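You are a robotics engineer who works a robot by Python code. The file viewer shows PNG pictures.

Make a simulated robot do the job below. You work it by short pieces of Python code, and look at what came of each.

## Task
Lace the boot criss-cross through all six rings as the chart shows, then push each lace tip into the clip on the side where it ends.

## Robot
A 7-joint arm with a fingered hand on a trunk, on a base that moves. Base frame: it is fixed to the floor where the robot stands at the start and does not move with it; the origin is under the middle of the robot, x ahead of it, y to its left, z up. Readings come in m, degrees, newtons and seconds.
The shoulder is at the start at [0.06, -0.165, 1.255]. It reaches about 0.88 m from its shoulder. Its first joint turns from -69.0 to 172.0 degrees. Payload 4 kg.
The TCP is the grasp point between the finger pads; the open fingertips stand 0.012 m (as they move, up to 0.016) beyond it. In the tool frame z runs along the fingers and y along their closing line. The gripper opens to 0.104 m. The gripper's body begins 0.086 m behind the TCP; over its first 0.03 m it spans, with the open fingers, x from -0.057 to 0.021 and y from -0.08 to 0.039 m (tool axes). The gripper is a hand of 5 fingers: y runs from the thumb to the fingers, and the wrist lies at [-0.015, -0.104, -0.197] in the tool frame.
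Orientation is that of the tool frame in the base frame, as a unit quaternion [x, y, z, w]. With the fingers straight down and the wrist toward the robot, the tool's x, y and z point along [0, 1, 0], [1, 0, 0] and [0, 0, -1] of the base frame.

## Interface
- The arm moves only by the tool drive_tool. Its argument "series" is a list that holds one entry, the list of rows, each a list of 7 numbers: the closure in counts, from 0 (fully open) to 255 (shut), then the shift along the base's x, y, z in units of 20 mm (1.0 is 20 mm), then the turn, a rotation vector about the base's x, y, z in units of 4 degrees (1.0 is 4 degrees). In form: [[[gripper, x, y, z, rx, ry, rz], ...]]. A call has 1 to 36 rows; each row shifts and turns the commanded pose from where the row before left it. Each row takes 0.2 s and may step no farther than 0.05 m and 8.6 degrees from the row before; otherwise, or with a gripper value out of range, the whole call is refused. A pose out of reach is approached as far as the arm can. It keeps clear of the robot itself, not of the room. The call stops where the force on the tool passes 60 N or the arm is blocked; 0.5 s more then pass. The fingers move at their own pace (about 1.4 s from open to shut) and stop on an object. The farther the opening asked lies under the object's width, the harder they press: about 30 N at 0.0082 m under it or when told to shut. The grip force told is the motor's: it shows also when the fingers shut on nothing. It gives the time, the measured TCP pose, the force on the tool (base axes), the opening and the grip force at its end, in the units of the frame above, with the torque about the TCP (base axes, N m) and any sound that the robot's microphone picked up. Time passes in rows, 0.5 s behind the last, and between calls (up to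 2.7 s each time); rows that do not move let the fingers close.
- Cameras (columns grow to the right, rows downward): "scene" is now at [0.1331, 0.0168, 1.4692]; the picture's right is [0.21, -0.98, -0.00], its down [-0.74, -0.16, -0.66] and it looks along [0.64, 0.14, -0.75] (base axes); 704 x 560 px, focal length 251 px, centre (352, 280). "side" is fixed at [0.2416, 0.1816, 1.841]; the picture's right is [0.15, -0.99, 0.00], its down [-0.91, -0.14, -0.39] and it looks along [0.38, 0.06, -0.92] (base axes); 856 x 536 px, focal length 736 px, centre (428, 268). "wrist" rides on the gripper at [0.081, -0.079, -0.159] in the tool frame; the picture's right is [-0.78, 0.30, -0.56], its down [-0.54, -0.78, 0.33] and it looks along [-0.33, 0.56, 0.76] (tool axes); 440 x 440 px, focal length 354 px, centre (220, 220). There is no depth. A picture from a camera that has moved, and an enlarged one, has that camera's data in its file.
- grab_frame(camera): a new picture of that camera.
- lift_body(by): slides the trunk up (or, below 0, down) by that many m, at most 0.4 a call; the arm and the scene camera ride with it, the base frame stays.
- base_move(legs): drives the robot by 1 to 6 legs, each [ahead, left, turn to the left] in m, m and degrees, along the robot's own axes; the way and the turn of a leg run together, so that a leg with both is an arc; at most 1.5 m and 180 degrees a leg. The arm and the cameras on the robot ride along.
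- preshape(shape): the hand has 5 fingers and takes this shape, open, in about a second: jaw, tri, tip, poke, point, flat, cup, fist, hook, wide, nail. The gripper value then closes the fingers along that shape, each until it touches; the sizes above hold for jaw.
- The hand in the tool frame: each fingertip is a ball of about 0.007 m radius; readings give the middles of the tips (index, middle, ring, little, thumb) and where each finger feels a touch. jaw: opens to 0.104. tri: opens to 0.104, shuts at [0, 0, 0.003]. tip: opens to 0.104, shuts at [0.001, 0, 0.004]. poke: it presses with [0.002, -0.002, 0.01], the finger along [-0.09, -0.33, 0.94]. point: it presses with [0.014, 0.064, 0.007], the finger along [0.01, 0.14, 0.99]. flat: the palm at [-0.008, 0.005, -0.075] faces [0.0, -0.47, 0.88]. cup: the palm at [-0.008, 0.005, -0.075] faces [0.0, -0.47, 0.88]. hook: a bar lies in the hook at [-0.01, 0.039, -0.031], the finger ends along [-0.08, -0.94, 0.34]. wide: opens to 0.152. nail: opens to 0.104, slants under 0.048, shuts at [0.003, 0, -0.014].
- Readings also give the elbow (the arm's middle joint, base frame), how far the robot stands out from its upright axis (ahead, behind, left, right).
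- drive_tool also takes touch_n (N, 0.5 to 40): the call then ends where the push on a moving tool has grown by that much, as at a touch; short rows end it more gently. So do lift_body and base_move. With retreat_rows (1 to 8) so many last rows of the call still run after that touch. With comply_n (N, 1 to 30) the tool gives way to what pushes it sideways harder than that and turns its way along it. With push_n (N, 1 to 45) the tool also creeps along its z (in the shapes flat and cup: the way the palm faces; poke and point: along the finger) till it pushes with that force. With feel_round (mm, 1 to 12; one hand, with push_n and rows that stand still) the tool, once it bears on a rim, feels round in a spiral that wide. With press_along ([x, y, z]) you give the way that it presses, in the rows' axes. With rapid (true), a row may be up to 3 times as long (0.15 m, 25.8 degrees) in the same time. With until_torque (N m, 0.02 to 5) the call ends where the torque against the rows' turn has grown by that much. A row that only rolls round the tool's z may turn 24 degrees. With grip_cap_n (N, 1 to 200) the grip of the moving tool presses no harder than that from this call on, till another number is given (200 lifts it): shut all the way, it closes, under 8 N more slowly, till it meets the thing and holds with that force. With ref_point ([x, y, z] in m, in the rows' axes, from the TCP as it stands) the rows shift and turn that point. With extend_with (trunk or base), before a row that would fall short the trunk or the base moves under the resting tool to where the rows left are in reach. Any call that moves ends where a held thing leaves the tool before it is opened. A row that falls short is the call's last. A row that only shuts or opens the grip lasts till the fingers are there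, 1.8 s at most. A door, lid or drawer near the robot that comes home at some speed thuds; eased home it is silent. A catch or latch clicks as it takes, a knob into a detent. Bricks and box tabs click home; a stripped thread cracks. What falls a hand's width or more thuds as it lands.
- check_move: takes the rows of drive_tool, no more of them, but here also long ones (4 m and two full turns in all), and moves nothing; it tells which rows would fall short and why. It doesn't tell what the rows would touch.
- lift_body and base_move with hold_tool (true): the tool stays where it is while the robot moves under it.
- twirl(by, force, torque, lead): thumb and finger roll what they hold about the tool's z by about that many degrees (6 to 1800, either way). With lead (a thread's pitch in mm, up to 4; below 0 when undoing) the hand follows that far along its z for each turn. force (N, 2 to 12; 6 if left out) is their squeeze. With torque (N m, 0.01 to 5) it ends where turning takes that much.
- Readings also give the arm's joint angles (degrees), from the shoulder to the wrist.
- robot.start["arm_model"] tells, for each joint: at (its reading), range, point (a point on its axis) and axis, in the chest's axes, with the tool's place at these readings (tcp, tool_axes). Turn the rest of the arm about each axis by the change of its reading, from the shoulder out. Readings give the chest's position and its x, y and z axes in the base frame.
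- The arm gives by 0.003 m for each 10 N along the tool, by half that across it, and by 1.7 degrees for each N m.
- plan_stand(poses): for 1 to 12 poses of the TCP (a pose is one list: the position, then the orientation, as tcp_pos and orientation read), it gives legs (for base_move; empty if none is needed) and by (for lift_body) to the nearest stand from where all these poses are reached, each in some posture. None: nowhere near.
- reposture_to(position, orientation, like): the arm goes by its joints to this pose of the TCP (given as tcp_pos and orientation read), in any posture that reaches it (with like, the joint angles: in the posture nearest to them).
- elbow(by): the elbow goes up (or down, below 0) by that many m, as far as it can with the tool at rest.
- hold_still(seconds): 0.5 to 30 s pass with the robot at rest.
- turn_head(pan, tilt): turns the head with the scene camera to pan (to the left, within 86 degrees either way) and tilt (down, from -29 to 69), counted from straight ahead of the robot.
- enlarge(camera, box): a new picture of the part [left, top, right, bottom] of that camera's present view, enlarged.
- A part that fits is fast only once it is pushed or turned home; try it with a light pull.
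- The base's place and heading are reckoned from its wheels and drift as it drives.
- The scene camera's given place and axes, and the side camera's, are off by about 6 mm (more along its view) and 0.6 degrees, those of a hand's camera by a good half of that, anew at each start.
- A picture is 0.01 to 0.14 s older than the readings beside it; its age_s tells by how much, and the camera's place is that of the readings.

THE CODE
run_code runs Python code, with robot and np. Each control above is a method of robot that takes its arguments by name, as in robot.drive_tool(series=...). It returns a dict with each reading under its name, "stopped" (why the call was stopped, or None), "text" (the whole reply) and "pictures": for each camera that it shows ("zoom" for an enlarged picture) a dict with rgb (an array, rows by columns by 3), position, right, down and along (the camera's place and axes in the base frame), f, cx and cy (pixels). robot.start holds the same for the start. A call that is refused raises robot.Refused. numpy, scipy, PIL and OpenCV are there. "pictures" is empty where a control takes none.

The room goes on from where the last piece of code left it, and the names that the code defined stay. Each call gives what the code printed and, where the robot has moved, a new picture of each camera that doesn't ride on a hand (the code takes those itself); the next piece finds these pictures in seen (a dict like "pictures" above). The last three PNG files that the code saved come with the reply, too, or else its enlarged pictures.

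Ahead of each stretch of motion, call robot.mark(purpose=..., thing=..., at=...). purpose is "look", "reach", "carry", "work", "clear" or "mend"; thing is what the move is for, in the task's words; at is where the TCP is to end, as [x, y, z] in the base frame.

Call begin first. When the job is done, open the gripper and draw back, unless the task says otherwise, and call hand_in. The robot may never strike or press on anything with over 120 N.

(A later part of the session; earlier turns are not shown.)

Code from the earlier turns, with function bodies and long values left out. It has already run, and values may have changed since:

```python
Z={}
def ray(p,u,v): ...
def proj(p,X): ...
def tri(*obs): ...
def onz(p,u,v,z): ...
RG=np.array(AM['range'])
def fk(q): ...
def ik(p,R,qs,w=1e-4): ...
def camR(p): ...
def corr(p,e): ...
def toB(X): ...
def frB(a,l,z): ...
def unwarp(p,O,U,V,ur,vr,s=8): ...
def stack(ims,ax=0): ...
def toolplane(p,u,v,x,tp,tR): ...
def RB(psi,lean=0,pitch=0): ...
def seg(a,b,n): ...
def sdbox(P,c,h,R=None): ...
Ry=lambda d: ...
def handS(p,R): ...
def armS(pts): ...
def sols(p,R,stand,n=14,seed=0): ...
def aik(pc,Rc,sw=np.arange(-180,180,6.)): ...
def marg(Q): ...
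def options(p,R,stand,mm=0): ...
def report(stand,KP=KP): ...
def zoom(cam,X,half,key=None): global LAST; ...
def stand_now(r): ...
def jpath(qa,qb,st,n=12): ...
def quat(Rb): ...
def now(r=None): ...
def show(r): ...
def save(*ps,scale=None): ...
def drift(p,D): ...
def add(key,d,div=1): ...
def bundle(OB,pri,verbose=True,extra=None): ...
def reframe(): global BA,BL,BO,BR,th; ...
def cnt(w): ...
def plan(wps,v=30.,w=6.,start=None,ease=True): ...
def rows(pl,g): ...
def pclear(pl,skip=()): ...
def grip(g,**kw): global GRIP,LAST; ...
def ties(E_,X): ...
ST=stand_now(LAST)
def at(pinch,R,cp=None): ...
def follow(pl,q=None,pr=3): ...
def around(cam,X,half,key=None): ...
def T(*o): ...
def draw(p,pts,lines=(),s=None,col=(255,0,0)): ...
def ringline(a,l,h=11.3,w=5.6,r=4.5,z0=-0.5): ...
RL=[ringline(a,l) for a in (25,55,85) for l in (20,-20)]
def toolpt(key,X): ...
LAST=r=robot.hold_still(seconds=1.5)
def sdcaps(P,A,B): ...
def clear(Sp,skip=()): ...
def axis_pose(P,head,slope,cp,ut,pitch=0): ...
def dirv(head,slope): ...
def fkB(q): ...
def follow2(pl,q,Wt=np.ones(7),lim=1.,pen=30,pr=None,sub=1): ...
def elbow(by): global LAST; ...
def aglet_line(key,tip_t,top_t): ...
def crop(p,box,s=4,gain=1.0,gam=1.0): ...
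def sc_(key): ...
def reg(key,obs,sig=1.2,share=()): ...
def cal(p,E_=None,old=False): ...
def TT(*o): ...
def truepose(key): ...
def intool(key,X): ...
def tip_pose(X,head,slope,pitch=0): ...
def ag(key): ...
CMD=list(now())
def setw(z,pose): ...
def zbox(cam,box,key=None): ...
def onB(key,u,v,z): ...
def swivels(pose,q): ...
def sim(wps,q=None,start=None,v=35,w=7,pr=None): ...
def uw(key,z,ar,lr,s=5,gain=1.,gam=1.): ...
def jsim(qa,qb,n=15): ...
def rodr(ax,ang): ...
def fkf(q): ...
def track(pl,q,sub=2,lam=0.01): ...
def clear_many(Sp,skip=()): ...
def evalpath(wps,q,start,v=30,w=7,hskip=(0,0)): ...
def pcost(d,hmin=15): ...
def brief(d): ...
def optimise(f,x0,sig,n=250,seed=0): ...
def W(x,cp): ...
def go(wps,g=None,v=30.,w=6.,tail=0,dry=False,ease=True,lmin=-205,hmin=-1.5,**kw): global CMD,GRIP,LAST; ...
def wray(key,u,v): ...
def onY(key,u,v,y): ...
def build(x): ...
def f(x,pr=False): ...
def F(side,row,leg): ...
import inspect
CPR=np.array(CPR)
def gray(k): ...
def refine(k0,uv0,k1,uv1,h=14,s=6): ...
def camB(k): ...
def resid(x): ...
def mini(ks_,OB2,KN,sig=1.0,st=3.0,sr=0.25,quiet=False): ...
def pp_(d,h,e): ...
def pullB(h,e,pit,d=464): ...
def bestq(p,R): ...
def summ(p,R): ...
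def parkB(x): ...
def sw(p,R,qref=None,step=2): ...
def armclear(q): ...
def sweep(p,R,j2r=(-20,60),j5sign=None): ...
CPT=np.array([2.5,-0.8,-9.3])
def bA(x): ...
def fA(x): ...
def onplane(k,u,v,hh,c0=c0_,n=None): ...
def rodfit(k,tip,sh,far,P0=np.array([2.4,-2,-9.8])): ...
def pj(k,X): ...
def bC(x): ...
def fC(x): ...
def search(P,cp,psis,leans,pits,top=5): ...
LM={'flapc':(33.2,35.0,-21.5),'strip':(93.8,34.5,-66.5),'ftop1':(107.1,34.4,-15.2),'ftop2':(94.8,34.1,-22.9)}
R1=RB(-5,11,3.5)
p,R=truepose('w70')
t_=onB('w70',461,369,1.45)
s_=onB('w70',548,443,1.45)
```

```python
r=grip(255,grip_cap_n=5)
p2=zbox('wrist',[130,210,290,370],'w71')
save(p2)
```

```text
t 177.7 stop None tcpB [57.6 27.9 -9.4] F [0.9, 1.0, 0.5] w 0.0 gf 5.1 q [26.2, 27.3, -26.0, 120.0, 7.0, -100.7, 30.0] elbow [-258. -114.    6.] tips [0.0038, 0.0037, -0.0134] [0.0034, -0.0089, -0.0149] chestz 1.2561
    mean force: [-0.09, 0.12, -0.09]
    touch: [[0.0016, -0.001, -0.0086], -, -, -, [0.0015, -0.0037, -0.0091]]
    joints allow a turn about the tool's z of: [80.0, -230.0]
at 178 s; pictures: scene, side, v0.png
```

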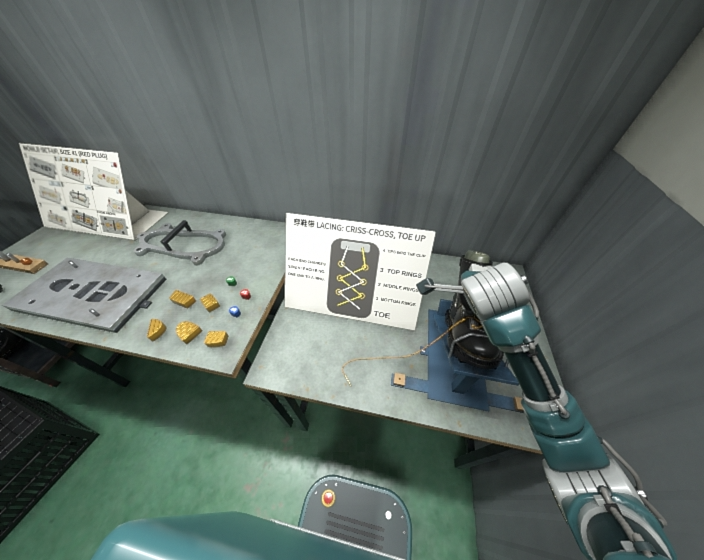

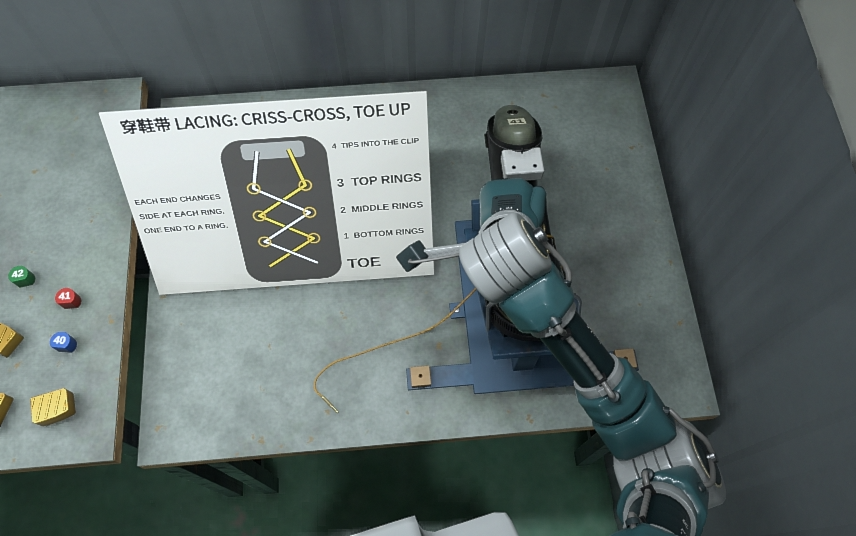

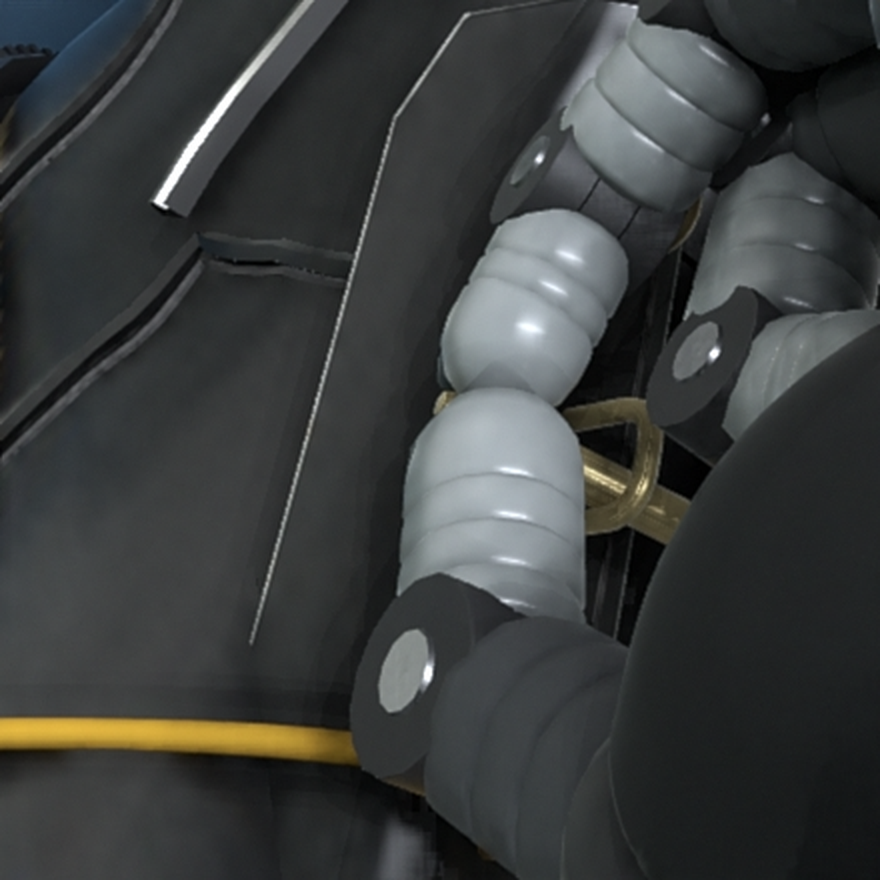

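```python
CMD[0]=CMD[0]+Z['w70']['dl']*0.8
pk=np.array([2.0,-2.0,-10.0])
RING=np.array([55,20,8.]); h,e,pit=88,48,20
robot.mark(purpose="work", thing="pull the lace through the left middle ring", at=[float(x) for x in frB(*pp_(410,h,e))])
pl1=[at(np.array([55.8,37,1.6]),RB(-3,4,3.5),pk),at(np.array([55.8,46,3.5]),RB(0,-2,3),pk),at(np.array([56,60,6]),RB(0,-6,3),pk)]
r=go(pl1,v=6,w=3,hmin=-3.5,ease=True)
p=zbox('wrist',[130,210,290,370],'w72')
save(p)
ok='touch' in r['text']
print(ok)
```

```text
rows 9 hand ((1.4, 'flapL'), 0, 9) elbow l min -117 joint margin 14 err 0.1 arm (62.8, 'toe') end [  25.   26.  -19.  119.   21.  -94.   26. -268. -109.    1.]
t 180.0 stop None tcpB [58.4 62.3 -1.8] F [-0.5, -0.6, 0.3] w 0.0 gf 5.0 q [22.7, 25.1, -16.4, 120.4, 22.1, -93.2, 29.3] elbow [-275. -103.   -1.] tips [0.0038, 0.0037, -0.0134] [0.0028, -0.0088, -0.0151] chestz 1.2561
    touch: [[0.0004, -0.001, -0.0081], -, -, -, [0.0015, -0.0046, -0.009]]
    joints allow a turn about the tool's z of: [40.0, -220.0]
read-cmd [-0.17  3.25  2.19] [-0.3   0.17 -0.12]
True
at 180 s; pictures: scene, side, v0.png
```

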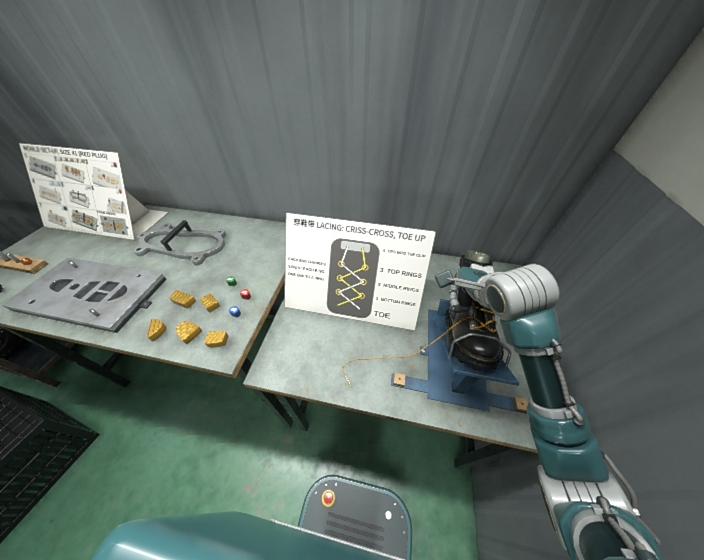

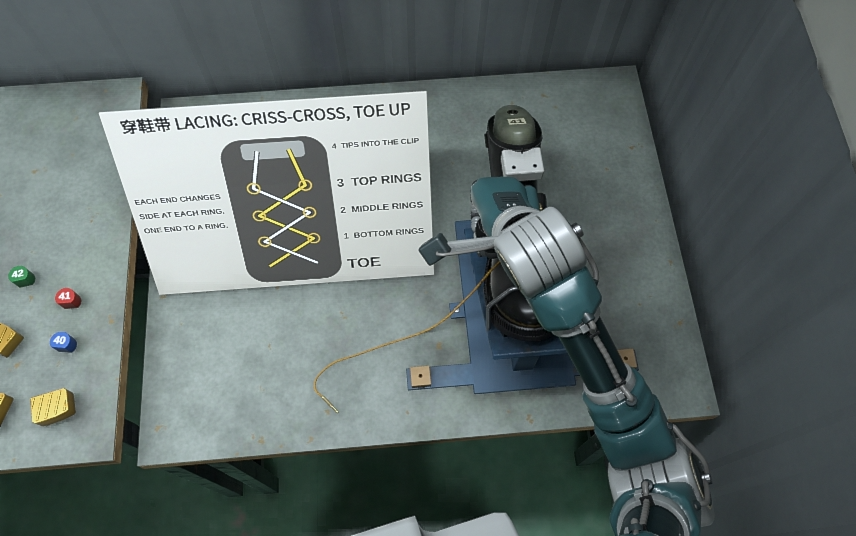

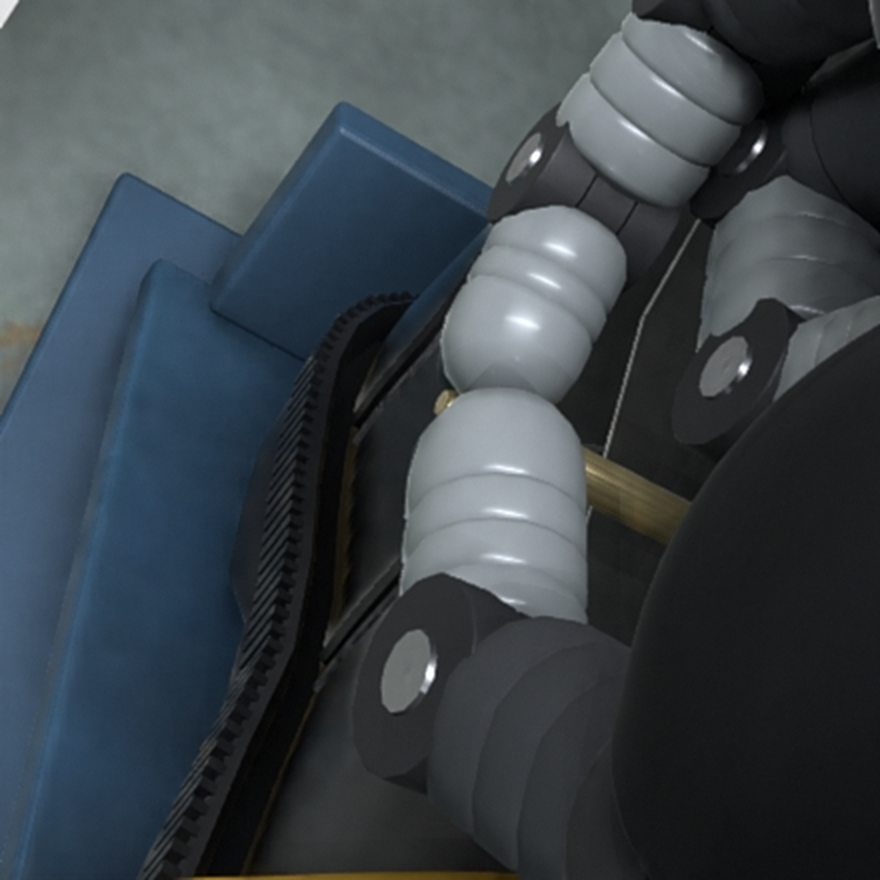

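```python
w=[at(pp_(100,89,e*0.6),RB(-1,-e*0.55,pit*0.4),pk),at(pp_(190,h,e),RB(-2,-e*0.9,pit*0.8),pk),at(pp_(280,h,e),RB(-2,-e-3,pit),pk)]
r=go(w,v=19,w=6)
p1=around('side',np.array([35,-20,-10.]),70,'d73')
p2=around('scene',np.array([35,0,-10.]),60,'s73')
p=zbox('wrist',[170,230,290,350],'w73')
save(p1,p2,p)
```

```text
rows 16 hand ((10.2, 'rings'), 0, 16) elbow l min -105 joint margin 18 err 0.2 arm (46.9, 'plate') end [  34.    7.  -10.  125.   35.  -84.   41. -206.   -3.    5.]
t 184.2 stop None tcpB [ 64.9 217.1 212.4] F [0.9, 0.3, 0.0] w 0.0 gf 5.0 q [33.9, 12.3, -12.6, 126.6, 38.1, -78.4, 49.9] elbow [-211.  -32.    7.] tips [0.0038, 0.0037, -0.0134] [0.0028, -0.0088, -0.0151] chestz 1.2553
    touch: [[0.0008, -0.0016, -0.0088], -, -, -, [0.0011, -0.004, -0.0095]]
    joints allow a turn about the tool's z of: [110.0, -220.0]
read-cmd [-1.38  3.53  2.96] [-0.26  0.11  0.1 ]
at 184 s; pictures: scene, side, v0.png, v1.png, v2.png
```

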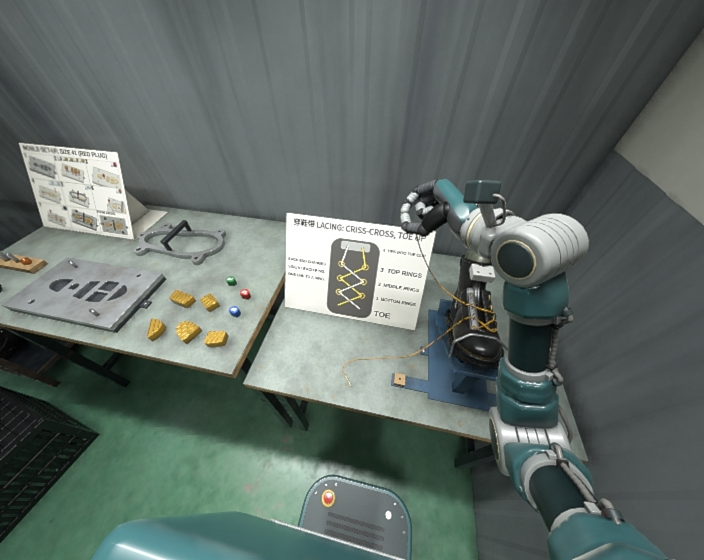

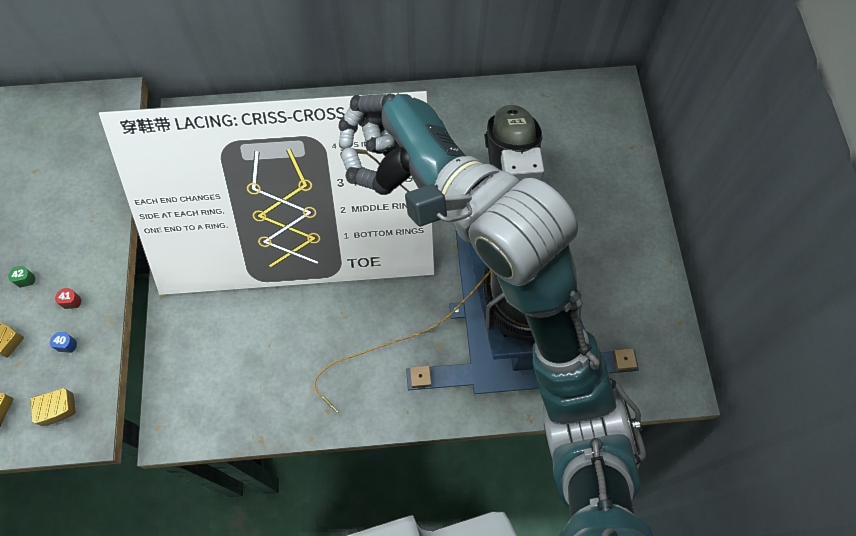

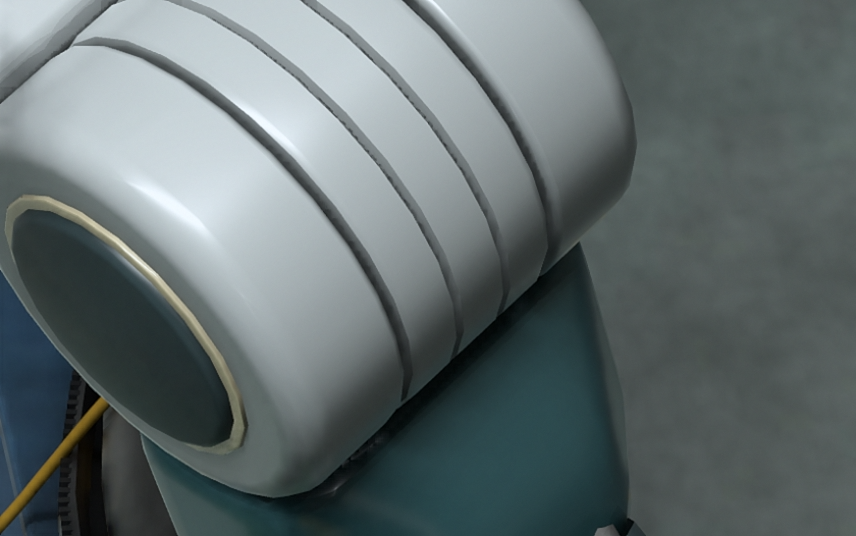

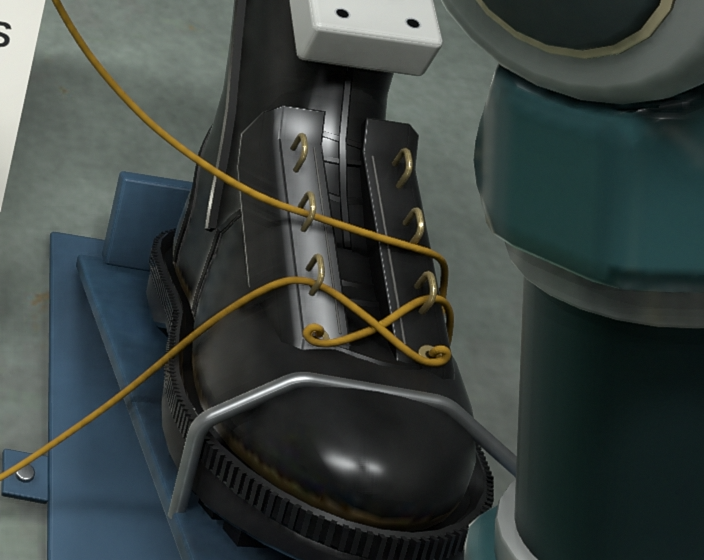

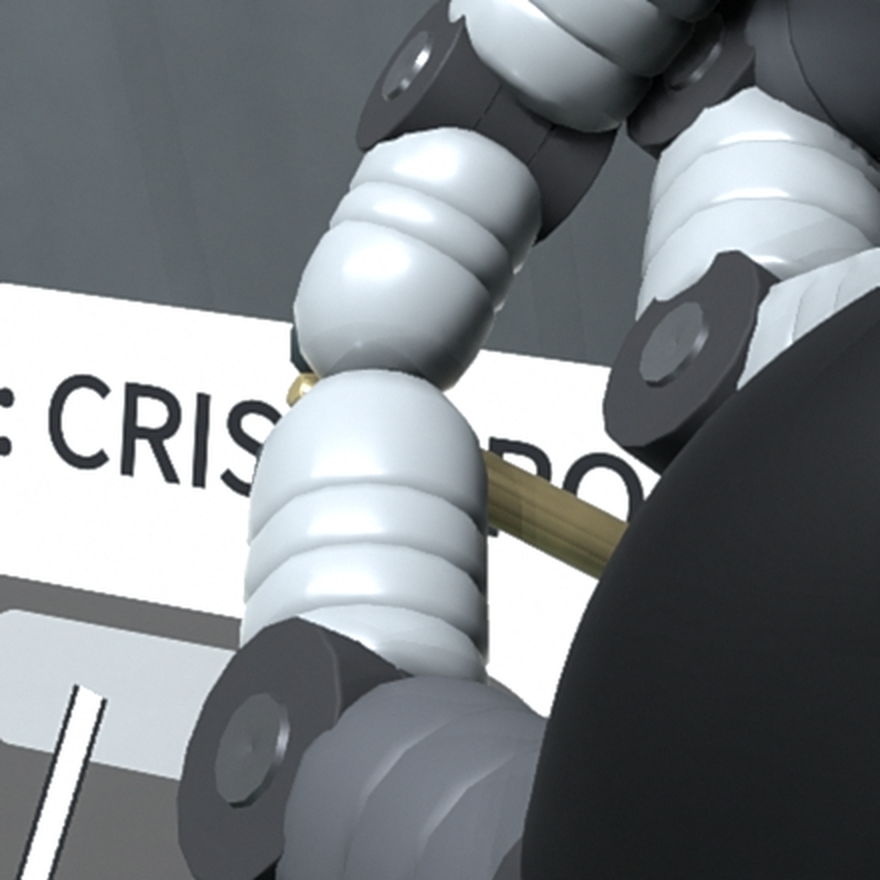

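```python
r=go([at(pp_(372,h,e),RB(-2,-e-3,pit),pk)],v=17,w=6)
p2=around('scene',np.array([35,0,-10.]),50,'s74')
p=zbox('wrist',[170,230,290,350],'w74')
save(p2,p)
```

```text
rows 7 hand ((188.9, 'shaft'), 0, 7) elbow l min -40 joint margin 19 err 0.2 arm (27.6, 'toe') end [  50.    6.  -21.  121.   32.  -88.   55. -142.    7.   69.]
t 186.1 stop None tcpB [ 68.7 277.7 282.3] F [0.0, 0.0, 0.5] w 0.0 gf 5.5 q [51.8, 13.5, -26.4, 122.3, 35.2, -80.8, 66.9] elbow [-139.  -32.   80.] tips [0.0038, 0.0037, -0.0134] [0.0033, -0.0097, -0.0153] chestz 1.2553
    touch: [[0.0017, -0.0011, -0.0086], -, -, -, [0.0024, -0.0028, -0.0095]]
    joints allow a turn about the tool's z of: [100.0, -230.0]
read-cmd [0.24 2.54 4.49] [-0.26  0.11  0.1 ]
at 186 s; pictures: scene, side, v0.png, v1.png
```

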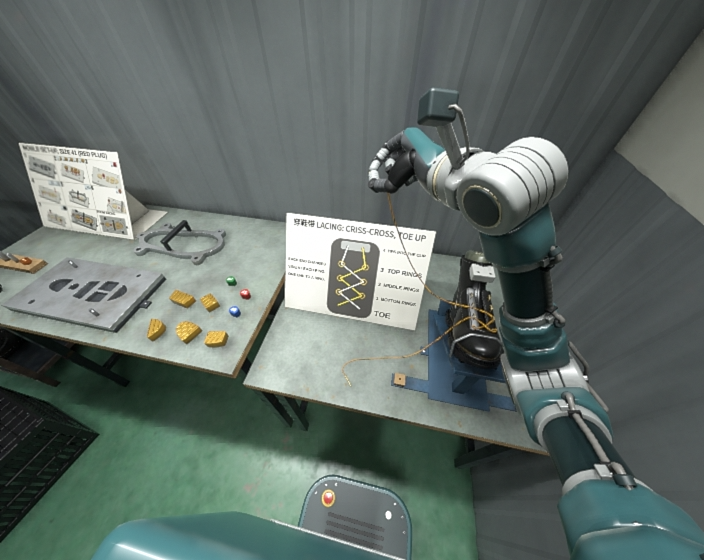

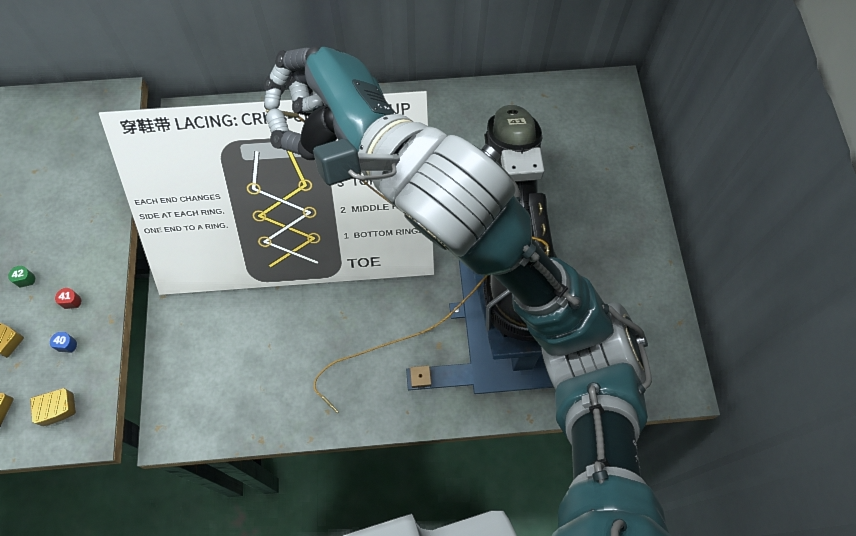

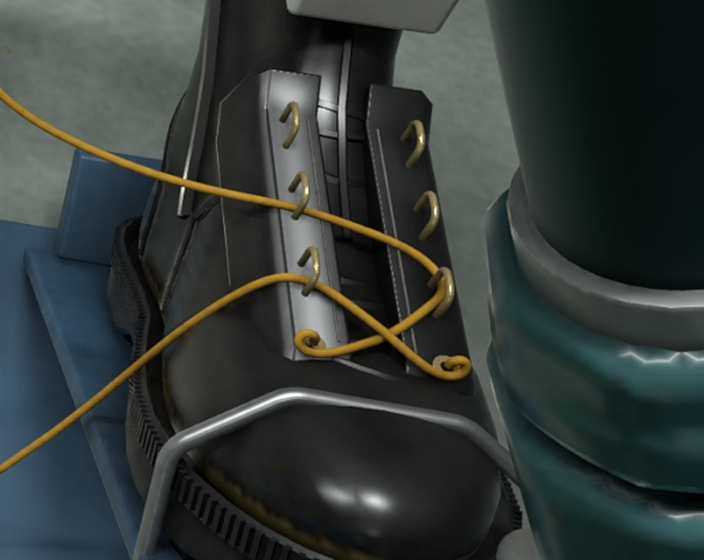

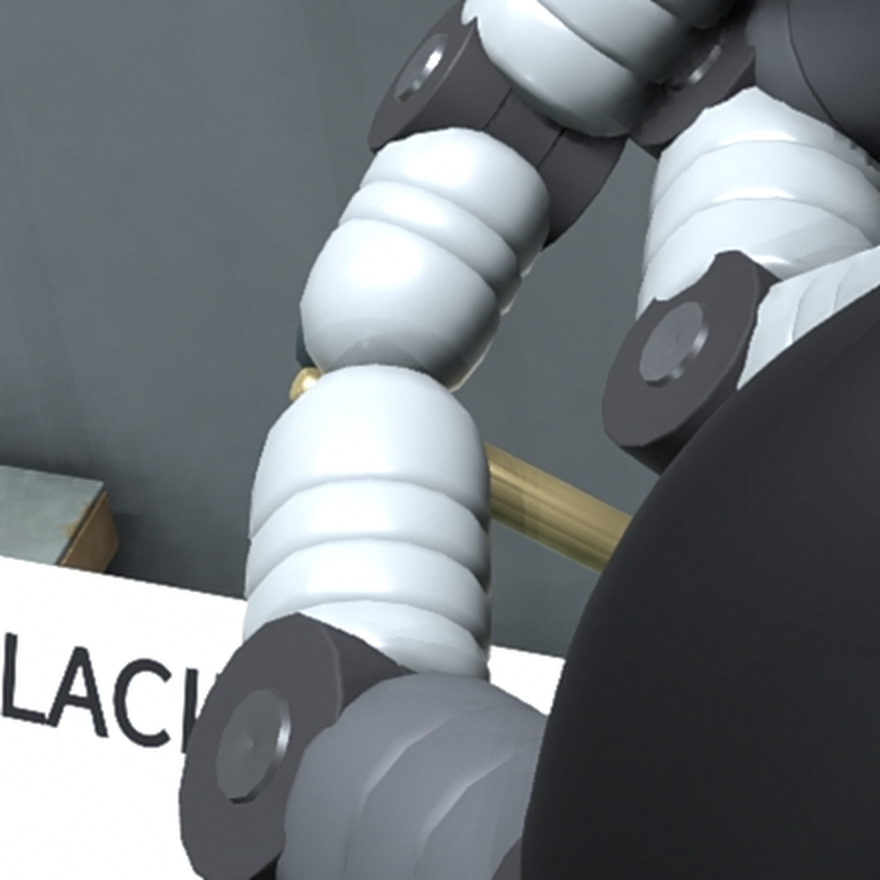

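```python
r=go([at(pp_(409,h,e),RB(-2,-e-3,pit),pk)],v=8,w=6)
p2=around('scene',np.array([35,0,-10.]),50,'s75')
p=zbox('wrist',[170,230,290,350],'w75')
save(p2,p)
```

```text
rows 7 hand ((240.5, 'chart'), 0, 7) elbow l min -42 joint margin 23 err 0.2 arm (43.9, 'toe') end [  59.   11.  -30.  118.   35.  -85.   65. -116.  -20.  117.]
t 189.0 stop None tcpB [ 69.8 303.9 305.1] F [0.6, 0.0, 0.3] w 0.0 gf 4.9 q [58.6, 12.4, -31.1, 119.3, 34.7, -81.3, 71.9] elbow [-116.  -27.  112.] tips [0.0038, 0.0037, -0.0134] [0.0033, -0.0097, -0.0153] chestz 1.2551
    touch: [[0.002, -0.0006, -0.0085], -, -, -, [0.0018, -0.003, -0.0091]]
    joints allow a turn about the tool's z of: [100.0, -230.0]
read-cmd [ 0.45  4.03 -0.2 ] [-0.26  0.11  0.1 ]
at 189 s; pictures: scene, side, v0.png, v1.png
```

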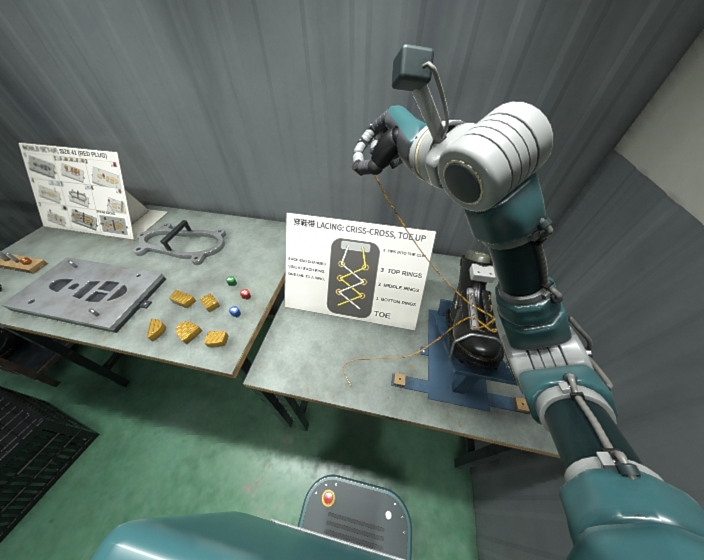

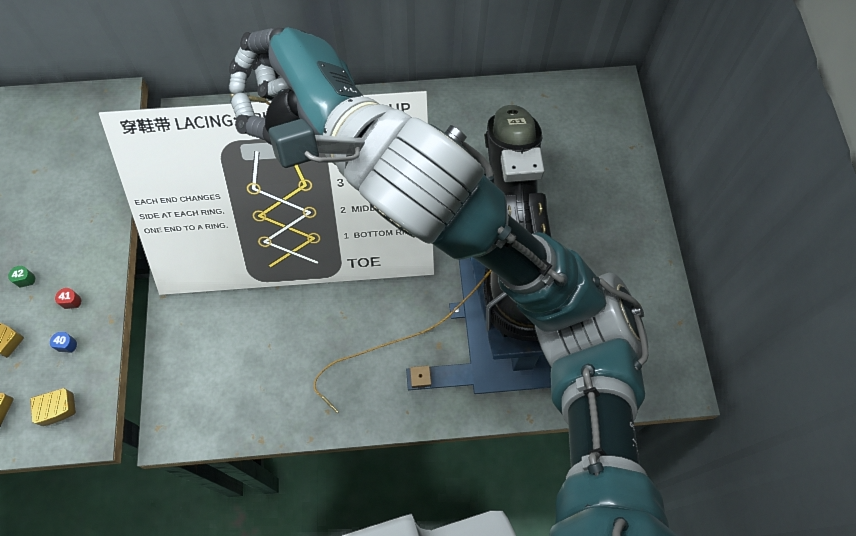

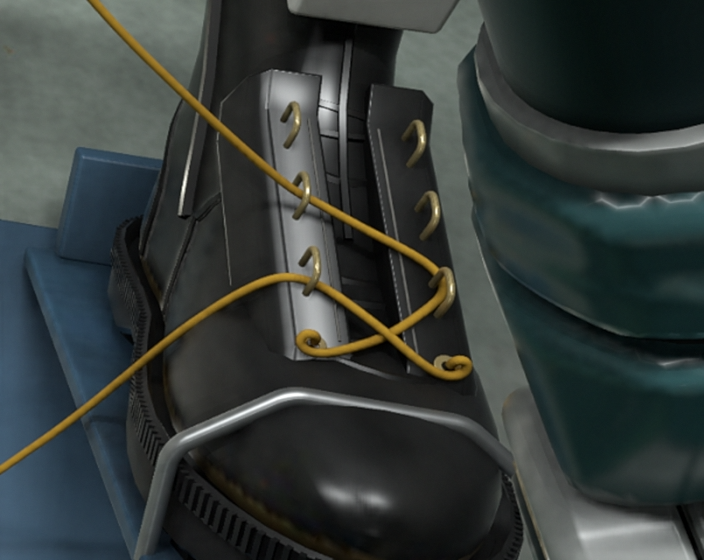

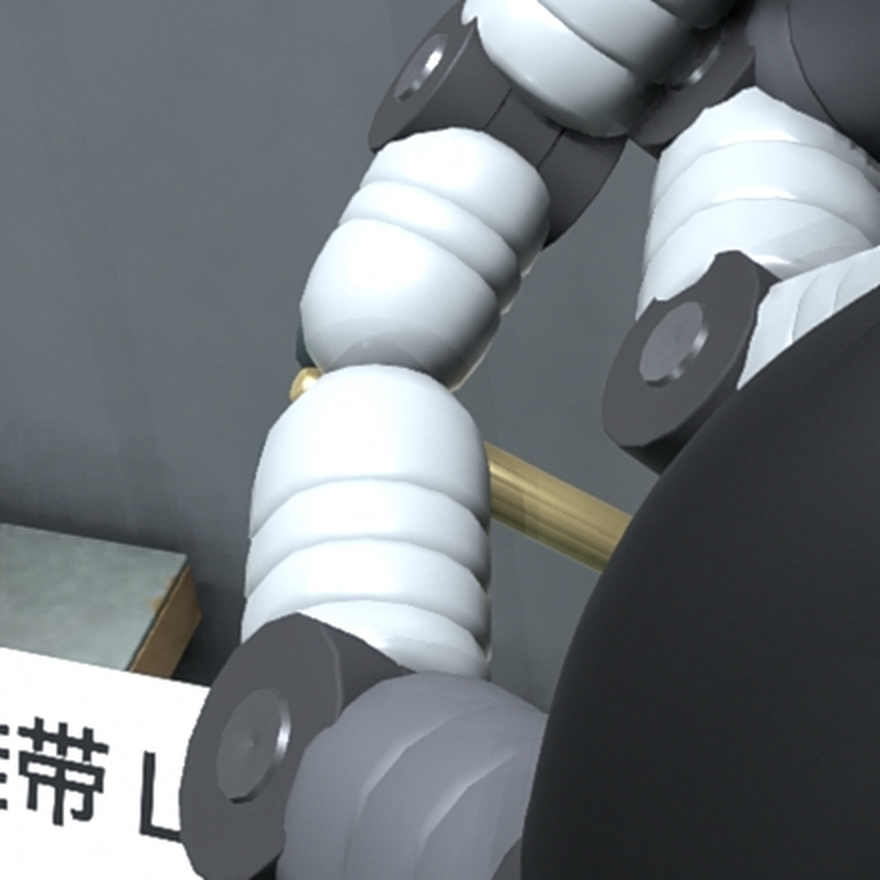

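```python
q_now=np.array(LAST['joint angles'])
def parkA(x):
    return [at(np.array([66,345,150.]),RB(25,x[0],x[1]),pk),
     at(np.array([60,325,-10.]),RB(70,x[2],x[3]),pk),
     at(np.array([55,292,-100.]),RB(100,x[4],x[5]),pk),
     at(np.array([46,270,-160.]),RB(115,-8,x[6]),pk),
     at(np.array([20,246,-183.]),RB(123,-3,-20),pk)]
x0=np.array([-40,8,-25,-15,-16,-28,-24.])
d=evalpath(parkA(x0),q_now,CMD,v=30,w=7); print(brief(d)); print(np.round(d['o'][::2]))
for q,e_,c in sweep(*parkA(x0)[-1],j5sign=-1)[::2]: print('  ',np.round(q),np.round(e_),c)
print('pick A later')
for q,e_,c in sweep(*at(np.array([42,260,-198.8]),RB(-60,0,2),CPT),j5sign=-1)[::2]: print('  ',np.round(q),np.round(e_),c)
print('pick B')
for q,e_,c in sweep(*at(np.array([-91,291,-198.8]),RB(-48,0,2),CPT),j5sign=-1)[::2]: print('  ',np.round(q),np.round(e_),c)
```

```text
{'hand': 6.0, 'arm': 4.0, 'el': -36.0, 'm': 21.0, 'err': 0.0, 'step': 8.0, 'L': 840.0, 'q': [52.0, 13.0, -74.0, 73.0, 69.0, -79.0, -73.0], 'elb': [-145.0, -23.0, 72.0], 'n': 25}
[[  60.   14.  -33.  117.   37.  -81.   66. -117.  -36.  122.   27.    0.]
 [  57.   14.  -36.  113.   43.  -77.   59. -126.  -35.  104.   31.    0.]
 [  55.   14.  -40.  107.   50.  -73.   49. -132.  -33.   93.   37.    0.]
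 [  54.   13.  -42.   99.   58.  -72.   37. -134.  -32.   91.   36.    0.]
 [  56.   13.  -46.   91.   67.  -75.   21. -127.  -26.   98.   36.    0.]
 [  58.   10.  -49.   81.   73.  -79.    7. -119.  -11.  108.   33.    0.]
 [  61.    7.  -54.   71.   76.  -85.   -7. -111.   10.  118.   30.    0.]
 [  63.    3.  -58.   61.   76.  -89.  -20. -105.   35.  127.   26.    0.]
 [  64.    0.  -63.   56.   74.  -90.  -32. -104.   51.  130.   23.    0.]
 [  63.   -2.  -69.   53.   71.  -91.  -44. -106.   63.  127.   21.    0.]
 [  60.    1.  -72.   56.   69.  -87.  -55. -115.   49.  109.   24.    0.]
 [  56.    6.  -74.   63.   68.  -82.  -67. -128.   16.   87.   29.    0.]
 [  52.   13.  -74.   73.   69.  -79.  -73. -145.  -23.   72.   36.    0.]]
   [  90.   -2. -143.   68.  142.  -40.  -83.] [-73.  55. 258.] (79.9, 'chart')
   [  86.    3. -133.   68.  127.  -45.  -76.] [-75.  29. 234.] (79.9, 'chart')
   [  81.    7. -122.   68.  114.  -51.  -72.] [-80.   8. 207.] (72.2, 'hangL')
   [  75.   10. -111.   68.  103.  -58.  -69.] [-89.  -8. 176.] (59.1, 'toe')
   [  68.   12. -100.   68.   92.  -65.  -68.] [-102.  -17.  145.] (43.1, 'toe')
   [ 62.  12. -89.  68.  83. -72. -68.] [-117.  -19.  113.] (25.0, 'toe')
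   [ 55.  12. -77.  68.  73. -78. -70.] [-135.  -15.   83.] (5.5, 'toe')
   [ 49.   9. -66.  68.  64. -85. -72.] [-154.   -4.   55.] (-9.9, 'toe')
   [ 43.   6. -55.  68.  54. -91. -76.] [-174.   14.   31.] (-13.8, 'toe')
   [ 38.   2. -45.  68.  44. -96. -80.] [-193.   37.   13.] (-3.7, 'plate')
   [  34.   -3.  -35.   68.   34. -100.  -86.] [-211.   64.   -0.] (9.1, 'plate')
   [  30.   -9.  -25.   68.   22. -104.  -92.] [-227.   95.   -7.] (29.0, 'plate')
   [  28.  -15.  -15.   68.   11. -106.  -99.] [-241.  127.   -7.] (51.7, 'plate')
   [  27.  -21.   -6.   68.   -1. -106. -106.] [-251.  161.   -0.] (73.7, 'hangL')
pick A later
   [  85.  -18. -146.   67.   85.  -71.  153.] [-95. 150. 230.] (134.7, 'chart')
   [  81.  -13. -137.   67.   76.  -78.  152.] [-90. 124. 208.] (134.7, 'chart')
   [  76.   -9. -128.   67.   66.  -84.  149.] [-91. 101. 182.] (110.2, 'toe')
   [  71.   -5. -118.   67.   57.  -90.  146.] [-97.  82. 153.] (81.9, 'toe')
   [  65.   -3. -109.   67.   46.  -96.  142.] [-109.   69.  123.] (55.4, 'toe')
   [  59.   -1.  -99.   67.   36. -100.  137.] [-124.   60.   93.] (34.1, 'toe')
   [  52.   -1.  -89.   67.   25. -104.  131.] [-144.   58.   65.] (22.8, 'toe')
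   [  46.   -1.  -79.   67.   13. -106.  124.] [-167.   62.   39.] (21.0, 'plate')
   [  40.   -3.  -69.   67.    1. -107.  117.] [-191.   72.   16.] (30.1, 'plate')
   [  34.   -6.  -59.   67.  -11. -106.  110.] [-217.   88.   -1.] (48.4, 'plate')
   [  28.  -10.  -50.   67.  -22. -104.  103.] [-243.  108.  -13.] (73.3, 'plate')
   [  24.  -14.  -41.   67.  -34. -101.   97.] [-267.  132.  -20.] (101.0, 'plate')
   [ 20. -20. -32.  67. -44. -97.  91.] [-288.  159.  -20.] (125.9, 'table')
pick B
   [  84.  -20. -141.   91.   72.  -80.  170.] [-101.  164.  226.] (135.3, 'table')
   [  78.  -14. -134.   91.   64.  -88.  166.] [-96. 132. 194.] (135.3, 'table')
   [  72.   -9. -126.   91.   56.  -95.  162.] [-99. 103. 158.] (99.1, 'toe')
   [  65.   -5. -118.   91.   46. -102.  156.] [-111.   79.  121.] (62.8, 'toe')
   [  57.   -1. -110.   91.   37. -108.  150.] [-130.   60.   84.] (33.5, 'toe')
   [  49.    1. -101.   91.   26. -113.  142.] [-157.   47.   48.] (25.9, 'toe')
   [  21.   -1.  -70.   91.  -17. -115.  109.] [-285.   60.  -42.] (109.2, 'plate')
   [  13.   -4.  -62.   91.  -29. -111.  100.] [-326.   79.  -54.] (128.3, 'table')
   [   6.   -9.  -54.   91.  -40. -106.   92.] [-364.  104.  -58.] (130.8, 'table')
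   [  -0.  -14.  -47.   91.  -49. -100.   86.] [-400.  133.  -54.] (132.9, 'table')
   [ -6. -20. -40.  91. -58. -93.  81.] [-430.  166.  -42.] (135.3, 'table')
at 189 s; pictures: none, as the robot has not moved
```

```python
print(ST, np.round(toB(np.array(LAST['chest position'])),1))
KEY={'R2in':at(np.array([46,10,15.]),RB(16,-12,3),pk),'R2end':at(np.array([55,-9,5.]),RB(3,3,0),pk),'R2out':at(np.array([55,-31,0.]),RB(3,-5,2),pk),
'L3in':at(np.array([75,-8,16.]),RB(-16,12,15),pk),'L3out':at(np.array([85,31,0.]),RB(-5,10,5),pk),'R3in':at(np.array([75,8,16.]),RB(16,-15,10),pk),
'pickR':at(np.array([100,-170,-199.]),RB(-10,-3,2),CPT),'pickR2':at(np.array([0,-170,-199.]),RB(0,0,2),CPT),'parkA':parkA(x0)[-1],'pickA':at(np.array([42,260,-198.8]),RB(-60,0,2),CPT),'pickB':at(np.array([-91,291,-198.8]),RB(-48,0,2),CPT)}
ST0=np.array(ST,float).copy()
for dl in (0,50,100):
    st=ST0+np.array([0,dl,0,0])
    print('dl',dl)
    for k,(p,R) in KEY.items():
        Q,El,m,D=options(p,R,st)
        sel=[i for i in range(len(Q)) if Q[i][5]<0 and Q[i][2]<20]
        if not sel: print('  ',k,'none'); continue
        # elbow range and the margins
        mm=np.minimum(Q-RG[:,0],RG[:,1]-Q).min(1)
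        good=[i for i in sel if mm[i]>8]
        print('  ',k,'j3 range',[int(Q[good,2].min()),int(Q[good,2].max())] if good else None,'elbow l',[int(El[good,1].min()),int(El[good,1].max())] if good else None,'best m',int(mm[sel].max()),'j6',int(Q[sel,5].min()))
```

```text
(np.float64(-469.0898412407553), np.float64(202.0116973563902), np.float64(272.55232265040763), np.float64(-0.548049656637056)) [-466.6  203.2  272.9]
dl 0
   R2in j3 range [-138, 19] elbow l [-278, 19] best m 29 j6 -106
   R2end j3 range [-133, 18] elbow l [-262, 95] best m 26 j6 -102
   R2out j3 range [-138, 19] elbow l [-278, 23] best m 28 j6 -101
   L3in j3 range [-135, 3] elbow l [-227, 99] best m 24 j6 -96
   L3out j3 range [-133, 3] elbow l [-217, 99] best m 30 j6 -96
   R3in j3 range [-135, 16] elbow l [-277, -11] best m 34 j6 -95
   pickR j3 range [-134, 17] elbow l [-251, -62] best m 65 j6 -59
   pickR2 j3 range [-138, 16] elbow l [-284, -102] best m 48 j6 -59
   parkA j3 range [-137, -15] elbow l [-19, 127] best m 35 j6 -106
   pickA j3 range [-136, -40] elbow l [58, 132] best m 19 j6 -106
   pickB j3 range [-126, -46] elbow l [68, 133] best m 12 j6 -114
dl 50
   R2in j3 range [-131, 19] elbow l [-238, -3] best m 33 j6 -102
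   R2end j3 range [-138, 19] elbow l [-227, 70] best m 29 j6 -102
   R2out j3 range [-130, 19] elbow l [-238, 0] best m 32 j6 -98
   L3in j3 range [-131, 14] elbow l [-204, 159] best m 24 j6 -91
   L3out j3 range [-136, 14] elbow l [-193, 157] best m 30 j6 -94
   R3in j3 range [-126, 18] elbow l [-236, -7] best m 38 j6 -94
   pickR j3 range [-131, 16] elbow l [-206, -48] best m 69 j6 -57
   pickR2 j3 range [-133, 18] elbow l [-238, -84] best m 55 j6 -57
   parkA j3 range [-138, -20] elbow l [-11, 121] best m 42 j6 -109
   pickA j3 range [-136, -32] elbow l [58, 167] best m 24 j6 -107
   pickB j3 range [-126, -38] elbow l [67, 173] best m 13 j6 -114
dl 100
   R2in j3 range [-136, 19] elbow l [-194, 2] best m 38 j6 -99
   R2end j3 range [-132, 19] elbow l [-188, 46] best m 32 j6 -100
   R2out j3 range [-135, 17] elbow l [-194, -16] best m 37 j6 -92
   L3in j3 range [-135, 18] elbow l [-172, 163] best m 26 j6 -86
   L3out j3 range [-132, 17] elbow l [-163, 159] best m 31 j6 -92
   R3in j3 range [-128, 16] elbow l [-192, -21] best m 43 j6 -87
   pickR j3 range [-135, 19] elbow l [-156, -19] best m 60 j6 -55
   pickR2 j3 range [-127, 17] elbow l [-189, -65] best m 63 j6 -54
   parkA j3 range [-138, -25] elbow l [0, 113] best m 48 j6 -112
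   pickA j3 range [-136, -23] elbow l [62, 212] best m 24 j6 -106
   pickB j3 range [-127, -29] elbow l [65, 226] best m 17 j6 -114
at 189 s; pictures: none, as the robot has not moved
```

```python
wA=parkA(x0)
robot.mark(purpose="carry", thing="lay the lace tip on the table on the left", at=[float(x) for x in frB(*wA[-1][0])])
r=go(wA[:1],v=30,w=7)
b0=np.array(LAST['robot x, y, heading']); t0_=toB(np.array(LAST['tcp_pos']))
r=robot.base_move(legs=[[0,0.10,0]],hold_tool=True)
print(r['text']); 
```

```text
rows 8 hand ((130.9, 'chart'), 7, 8) elbow l min -40 joint margin 27 err 0.3 arm (39.9, 'toe') end [  54.   13.  -41.  101.   56.  -72.   40. -135.  -31.   88.]
t 191.1 stop None tcpB [ 68.1 354.3 141.3] F [0.8, 0.2, -0.1] w 0.0 gf 5.0 q [51.4, 12.7, -39.3, 102.2, 55.9, -71.0, 43.7] elbow [-142.  -28.   77.] tips [0.0038, 0.0037, -0.0134] [0.0033, -0.0097, -0.0153] chestz 1.2545
    touch: [[0.0008, -0.001, -0.0095], -, -, -, [0.0022, -0.0042, -0.0085]]
    joints allow a turn about the tool's z of: [160.0, -170.0]
read-cmd [ 1.26  3.54 -0.17] [-0.04 -0.04  0.2 ]
time_s: 193.8
tcp_pos: [0.5936, 0.4568, 1.124]
orientation: [0.38, 0.858, 0.203, -0.278]
contact_force: [0.6, -0.2, -0.3]
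moment: [0.0, 0.0, 0.02]
width: 0.0
grasp_force: 5.6
shape: nail
fingertips: [[0.0038, 0.0037, -0.0134], [-0.0076, -0.0017, -0.0569], [-0.0249, -0.0049, -0.0645], [-0.0365, -0.0064, -0.0684], [0.0033, -0.0097, -0.0153]]
touch: [[0.0026, -0.0005, -0.0094], -, -, -, [0.0022, -0.0044, -0.0096]]
joint angles: [47.5, 24.8, -31.2, 107.1, 67.0, -73.0, 36.6]
elbow: [0.4491, 0.0615, 1.0566]
trunk travel left (down, up): [-0.75, 0.16]
robot x, y, heading: [0.0812, 0.2789, 13.3]
stands out: [0.602, 0.24, 0.24, 0.375]
chest position: [0.0876, 0.2766, 1.2543]
chest axes: [[0.9721, 0.2347, -0.0027], [-0.2347, 0.9721, 0.0023], [0.0031, -0.0016, 1.0]]
head pan, tilt: [12.1, 48.8]
at 194 s; pictures: scene, side
```

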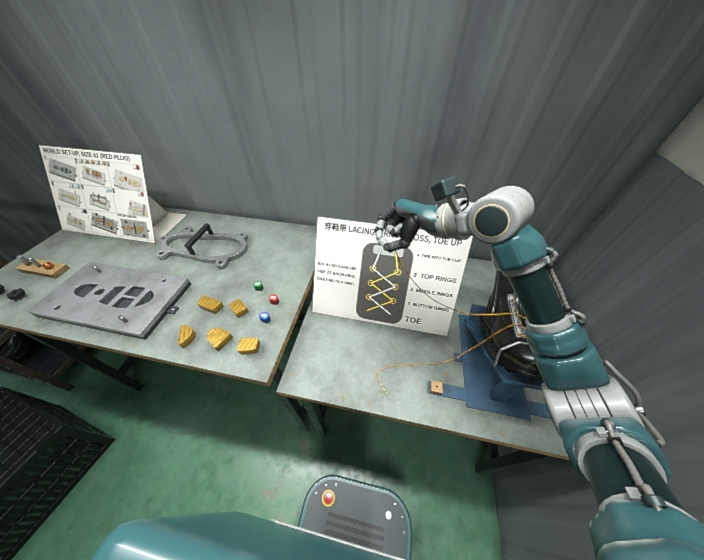

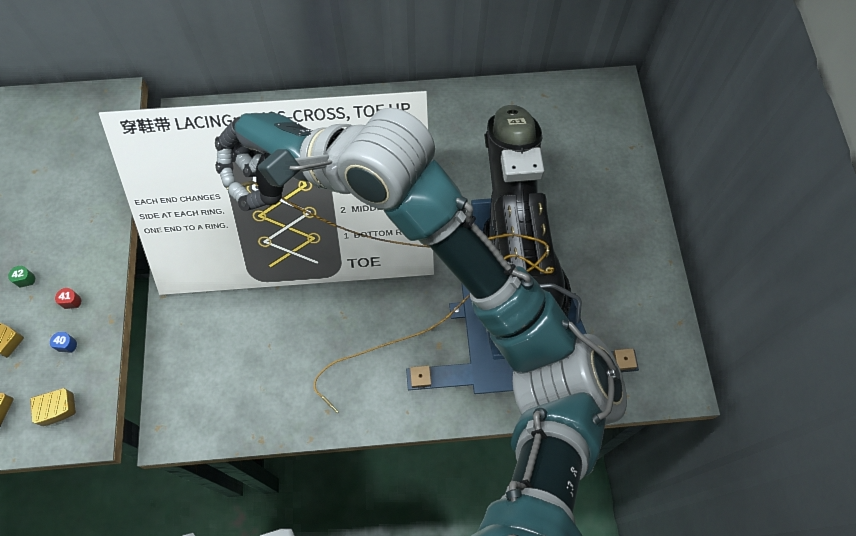

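```python
rb=r
print(type(LAST), LAST is r, t0_, toB(np.array(rb['tcp_pos'])))
try:
    show(rb)
except Exception as ex: print(ex)
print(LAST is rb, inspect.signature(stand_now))
ch=toB(np.array(rb['chest position'])); hd_=np.degrees(np.arctan2(rb['chest axes'][0][1],rb['chest axes'][0][0]))-14.2
print(ch,hd_)
ST=(ch[0]-2.0,ch[1]-1.0,ch[2],hd_)
q_now=np.array(rb['joint angles'])
print(fkB(q_now)[0], fkB(q_now)[2][3], toB(np.array(rb['elbow'])))
```

```text
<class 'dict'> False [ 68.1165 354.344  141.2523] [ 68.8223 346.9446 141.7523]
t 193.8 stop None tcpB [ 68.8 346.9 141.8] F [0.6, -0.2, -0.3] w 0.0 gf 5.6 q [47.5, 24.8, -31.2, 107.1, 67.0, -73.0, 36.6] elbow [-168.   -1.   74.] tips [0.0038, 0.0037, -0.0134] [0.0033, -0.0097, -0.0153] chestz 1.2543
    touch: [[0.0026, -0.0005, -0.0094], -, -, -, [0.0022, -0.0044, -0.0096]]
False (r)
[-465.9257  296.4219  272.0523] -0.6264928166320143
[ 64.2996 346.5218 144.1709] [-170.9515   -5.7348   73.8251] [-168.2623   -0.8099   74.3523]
at 194 s; pictures: none, as the robot has not moved
```

```python
ST=(ST[0]+3.5,ST[1]+2.5,ST[2]-1,ST[3])
LAST=rb
pr_,Rr_=now(rb) if isinstance(now(rb),tuple) else (None,None)
print(pr_,Rr_, CMD)
CMD[0]=toB(np.array(rb['tcp_pos']))-np.array([0,1.5,1.0])
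d=evalpath(wA[1:],q_now,CMD,v=30,w=7); print(brief(d)); print(np.round(d['o'][::2]))
```

```text
[ 68.8223 346.9446 141.7523] [[-0.4068  0.8965 -0.1757]
 [ 0.6597  0.4213  0.6223]
 [ 0.6319  0.1372 -0.7628]] [array([ 66.8543, 350.8003, 141.4194]), array([[-0.4048,  0.8975, -0.175 ],
       [ 0.6565,  0.4185,  0.6276],
       [ 0.6365,  0.1392, -0.7586]])]
{'hand': 6.0, 'arm': 9.0, 'el': -5.0, 'm': 20.0, 'err': 0.0, 'step': 7.0, 'L': 608.0, 'q': [48.0, 26.0, -69.0, 82.0, 69.0, -81.0, -79.0], 'elb': [-171.0, -1.0, 68.0], 'n': 19}
[[  50.   25.  -34.  105.   68.  -75.   29. -161.   -5.   82.   39.    0.]
 [  51.   24.  -37.   98.   74.  -79.   16. -154.    2.   87.   36.    0.]
 [  54.   22.  -42.   89.   78.  -84.    3. -142.   16.   94.   31.    0.]
 [  56.   19.  -48.   81.   79.  -89.  -10. -130.   35.  102.   26.    0.]
 [  59.   15.  -53.   73.   78.  -93.  -22. -120.   55.  109.   22.    0.]
 [  59.   14.  -59.   70.   75.  -95.  -34. -116.   66.  110.   20.    0.]
 [  59.   13.  -64.   68.   71.  -95.  -45. -116.   73.  108.   20.    0.]
 [  56.   15.  -68.   70.   69.  -91.  -57. -127.   60.   93.   24.    0.]
 [  52.   20.  -69.   75.   68.  -85.  -71. -148.   32.   77.   30.    0.]
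 [  48.   26.  -69.   82.   69.  -81.  -79. -171.   -1.   68.   34.    0.]]
at 194 s; pictures: none, as the robot has not moved
```

```python
r=go(wA[1:4],v=28,w=7)
q_now=np.array(LAST['joint angles']); print(armclear(q_now))
print(brief(evalpath(wA[4:],q_now,CMD,v=15,w=6)))
p1=zbox('side',[240,210,520,385],'d76')
p2=zbox('scene',[330,290,490,420],'s76')
save(p1,p2)
```

```text
rows 18 hand ((12.6, 'chart'), 17, 18) elbow l min -5 joint margin 20 err 0.3 arm (24.7, 'toe') end [  53.   18.  -69.   73.   68.  -86.  -68. -142.   41.   80.]
t 197.9 stop None tcpB [  47.5  270.4 -168.3] F [0.3, -0.4, 0.3] w 0.0 gf 4.9 q [53.0, 16.1, -66.8, 69.9, 67.7, -88.4, -65.2] elbow [-140.   52.   78.] tips [0.0036, 0.0035, -0.014] [0.0021, -0.0085, -0.016] chestz 1.2554
    touch: [[0.0017, -0.0005, -0.0102], -, -, -, [0.0023, -0.0044, -0.0096]]
    joints allow a turn about the tool's z of: [180.0, -80.0]
read-cmd [-0.02  2.29  1.77] [ 0.15 -0.09  0.43]
(21.5, 'toe')
{'hand': 6.0, 'arm': 7.0, 'el': 0.0, 'm': 29.0, 'err': 0.0, 'step': 3.0, 'L': 64.0, 'q': [47.0, 26.0, -67.0, 82.0, 68.0, -82.0, -79.0], 'elb': [-173.0, 0.0, 64.0], 'n': 5}
at 198 s; pictures: scene, side, v0.png, v1.png
```

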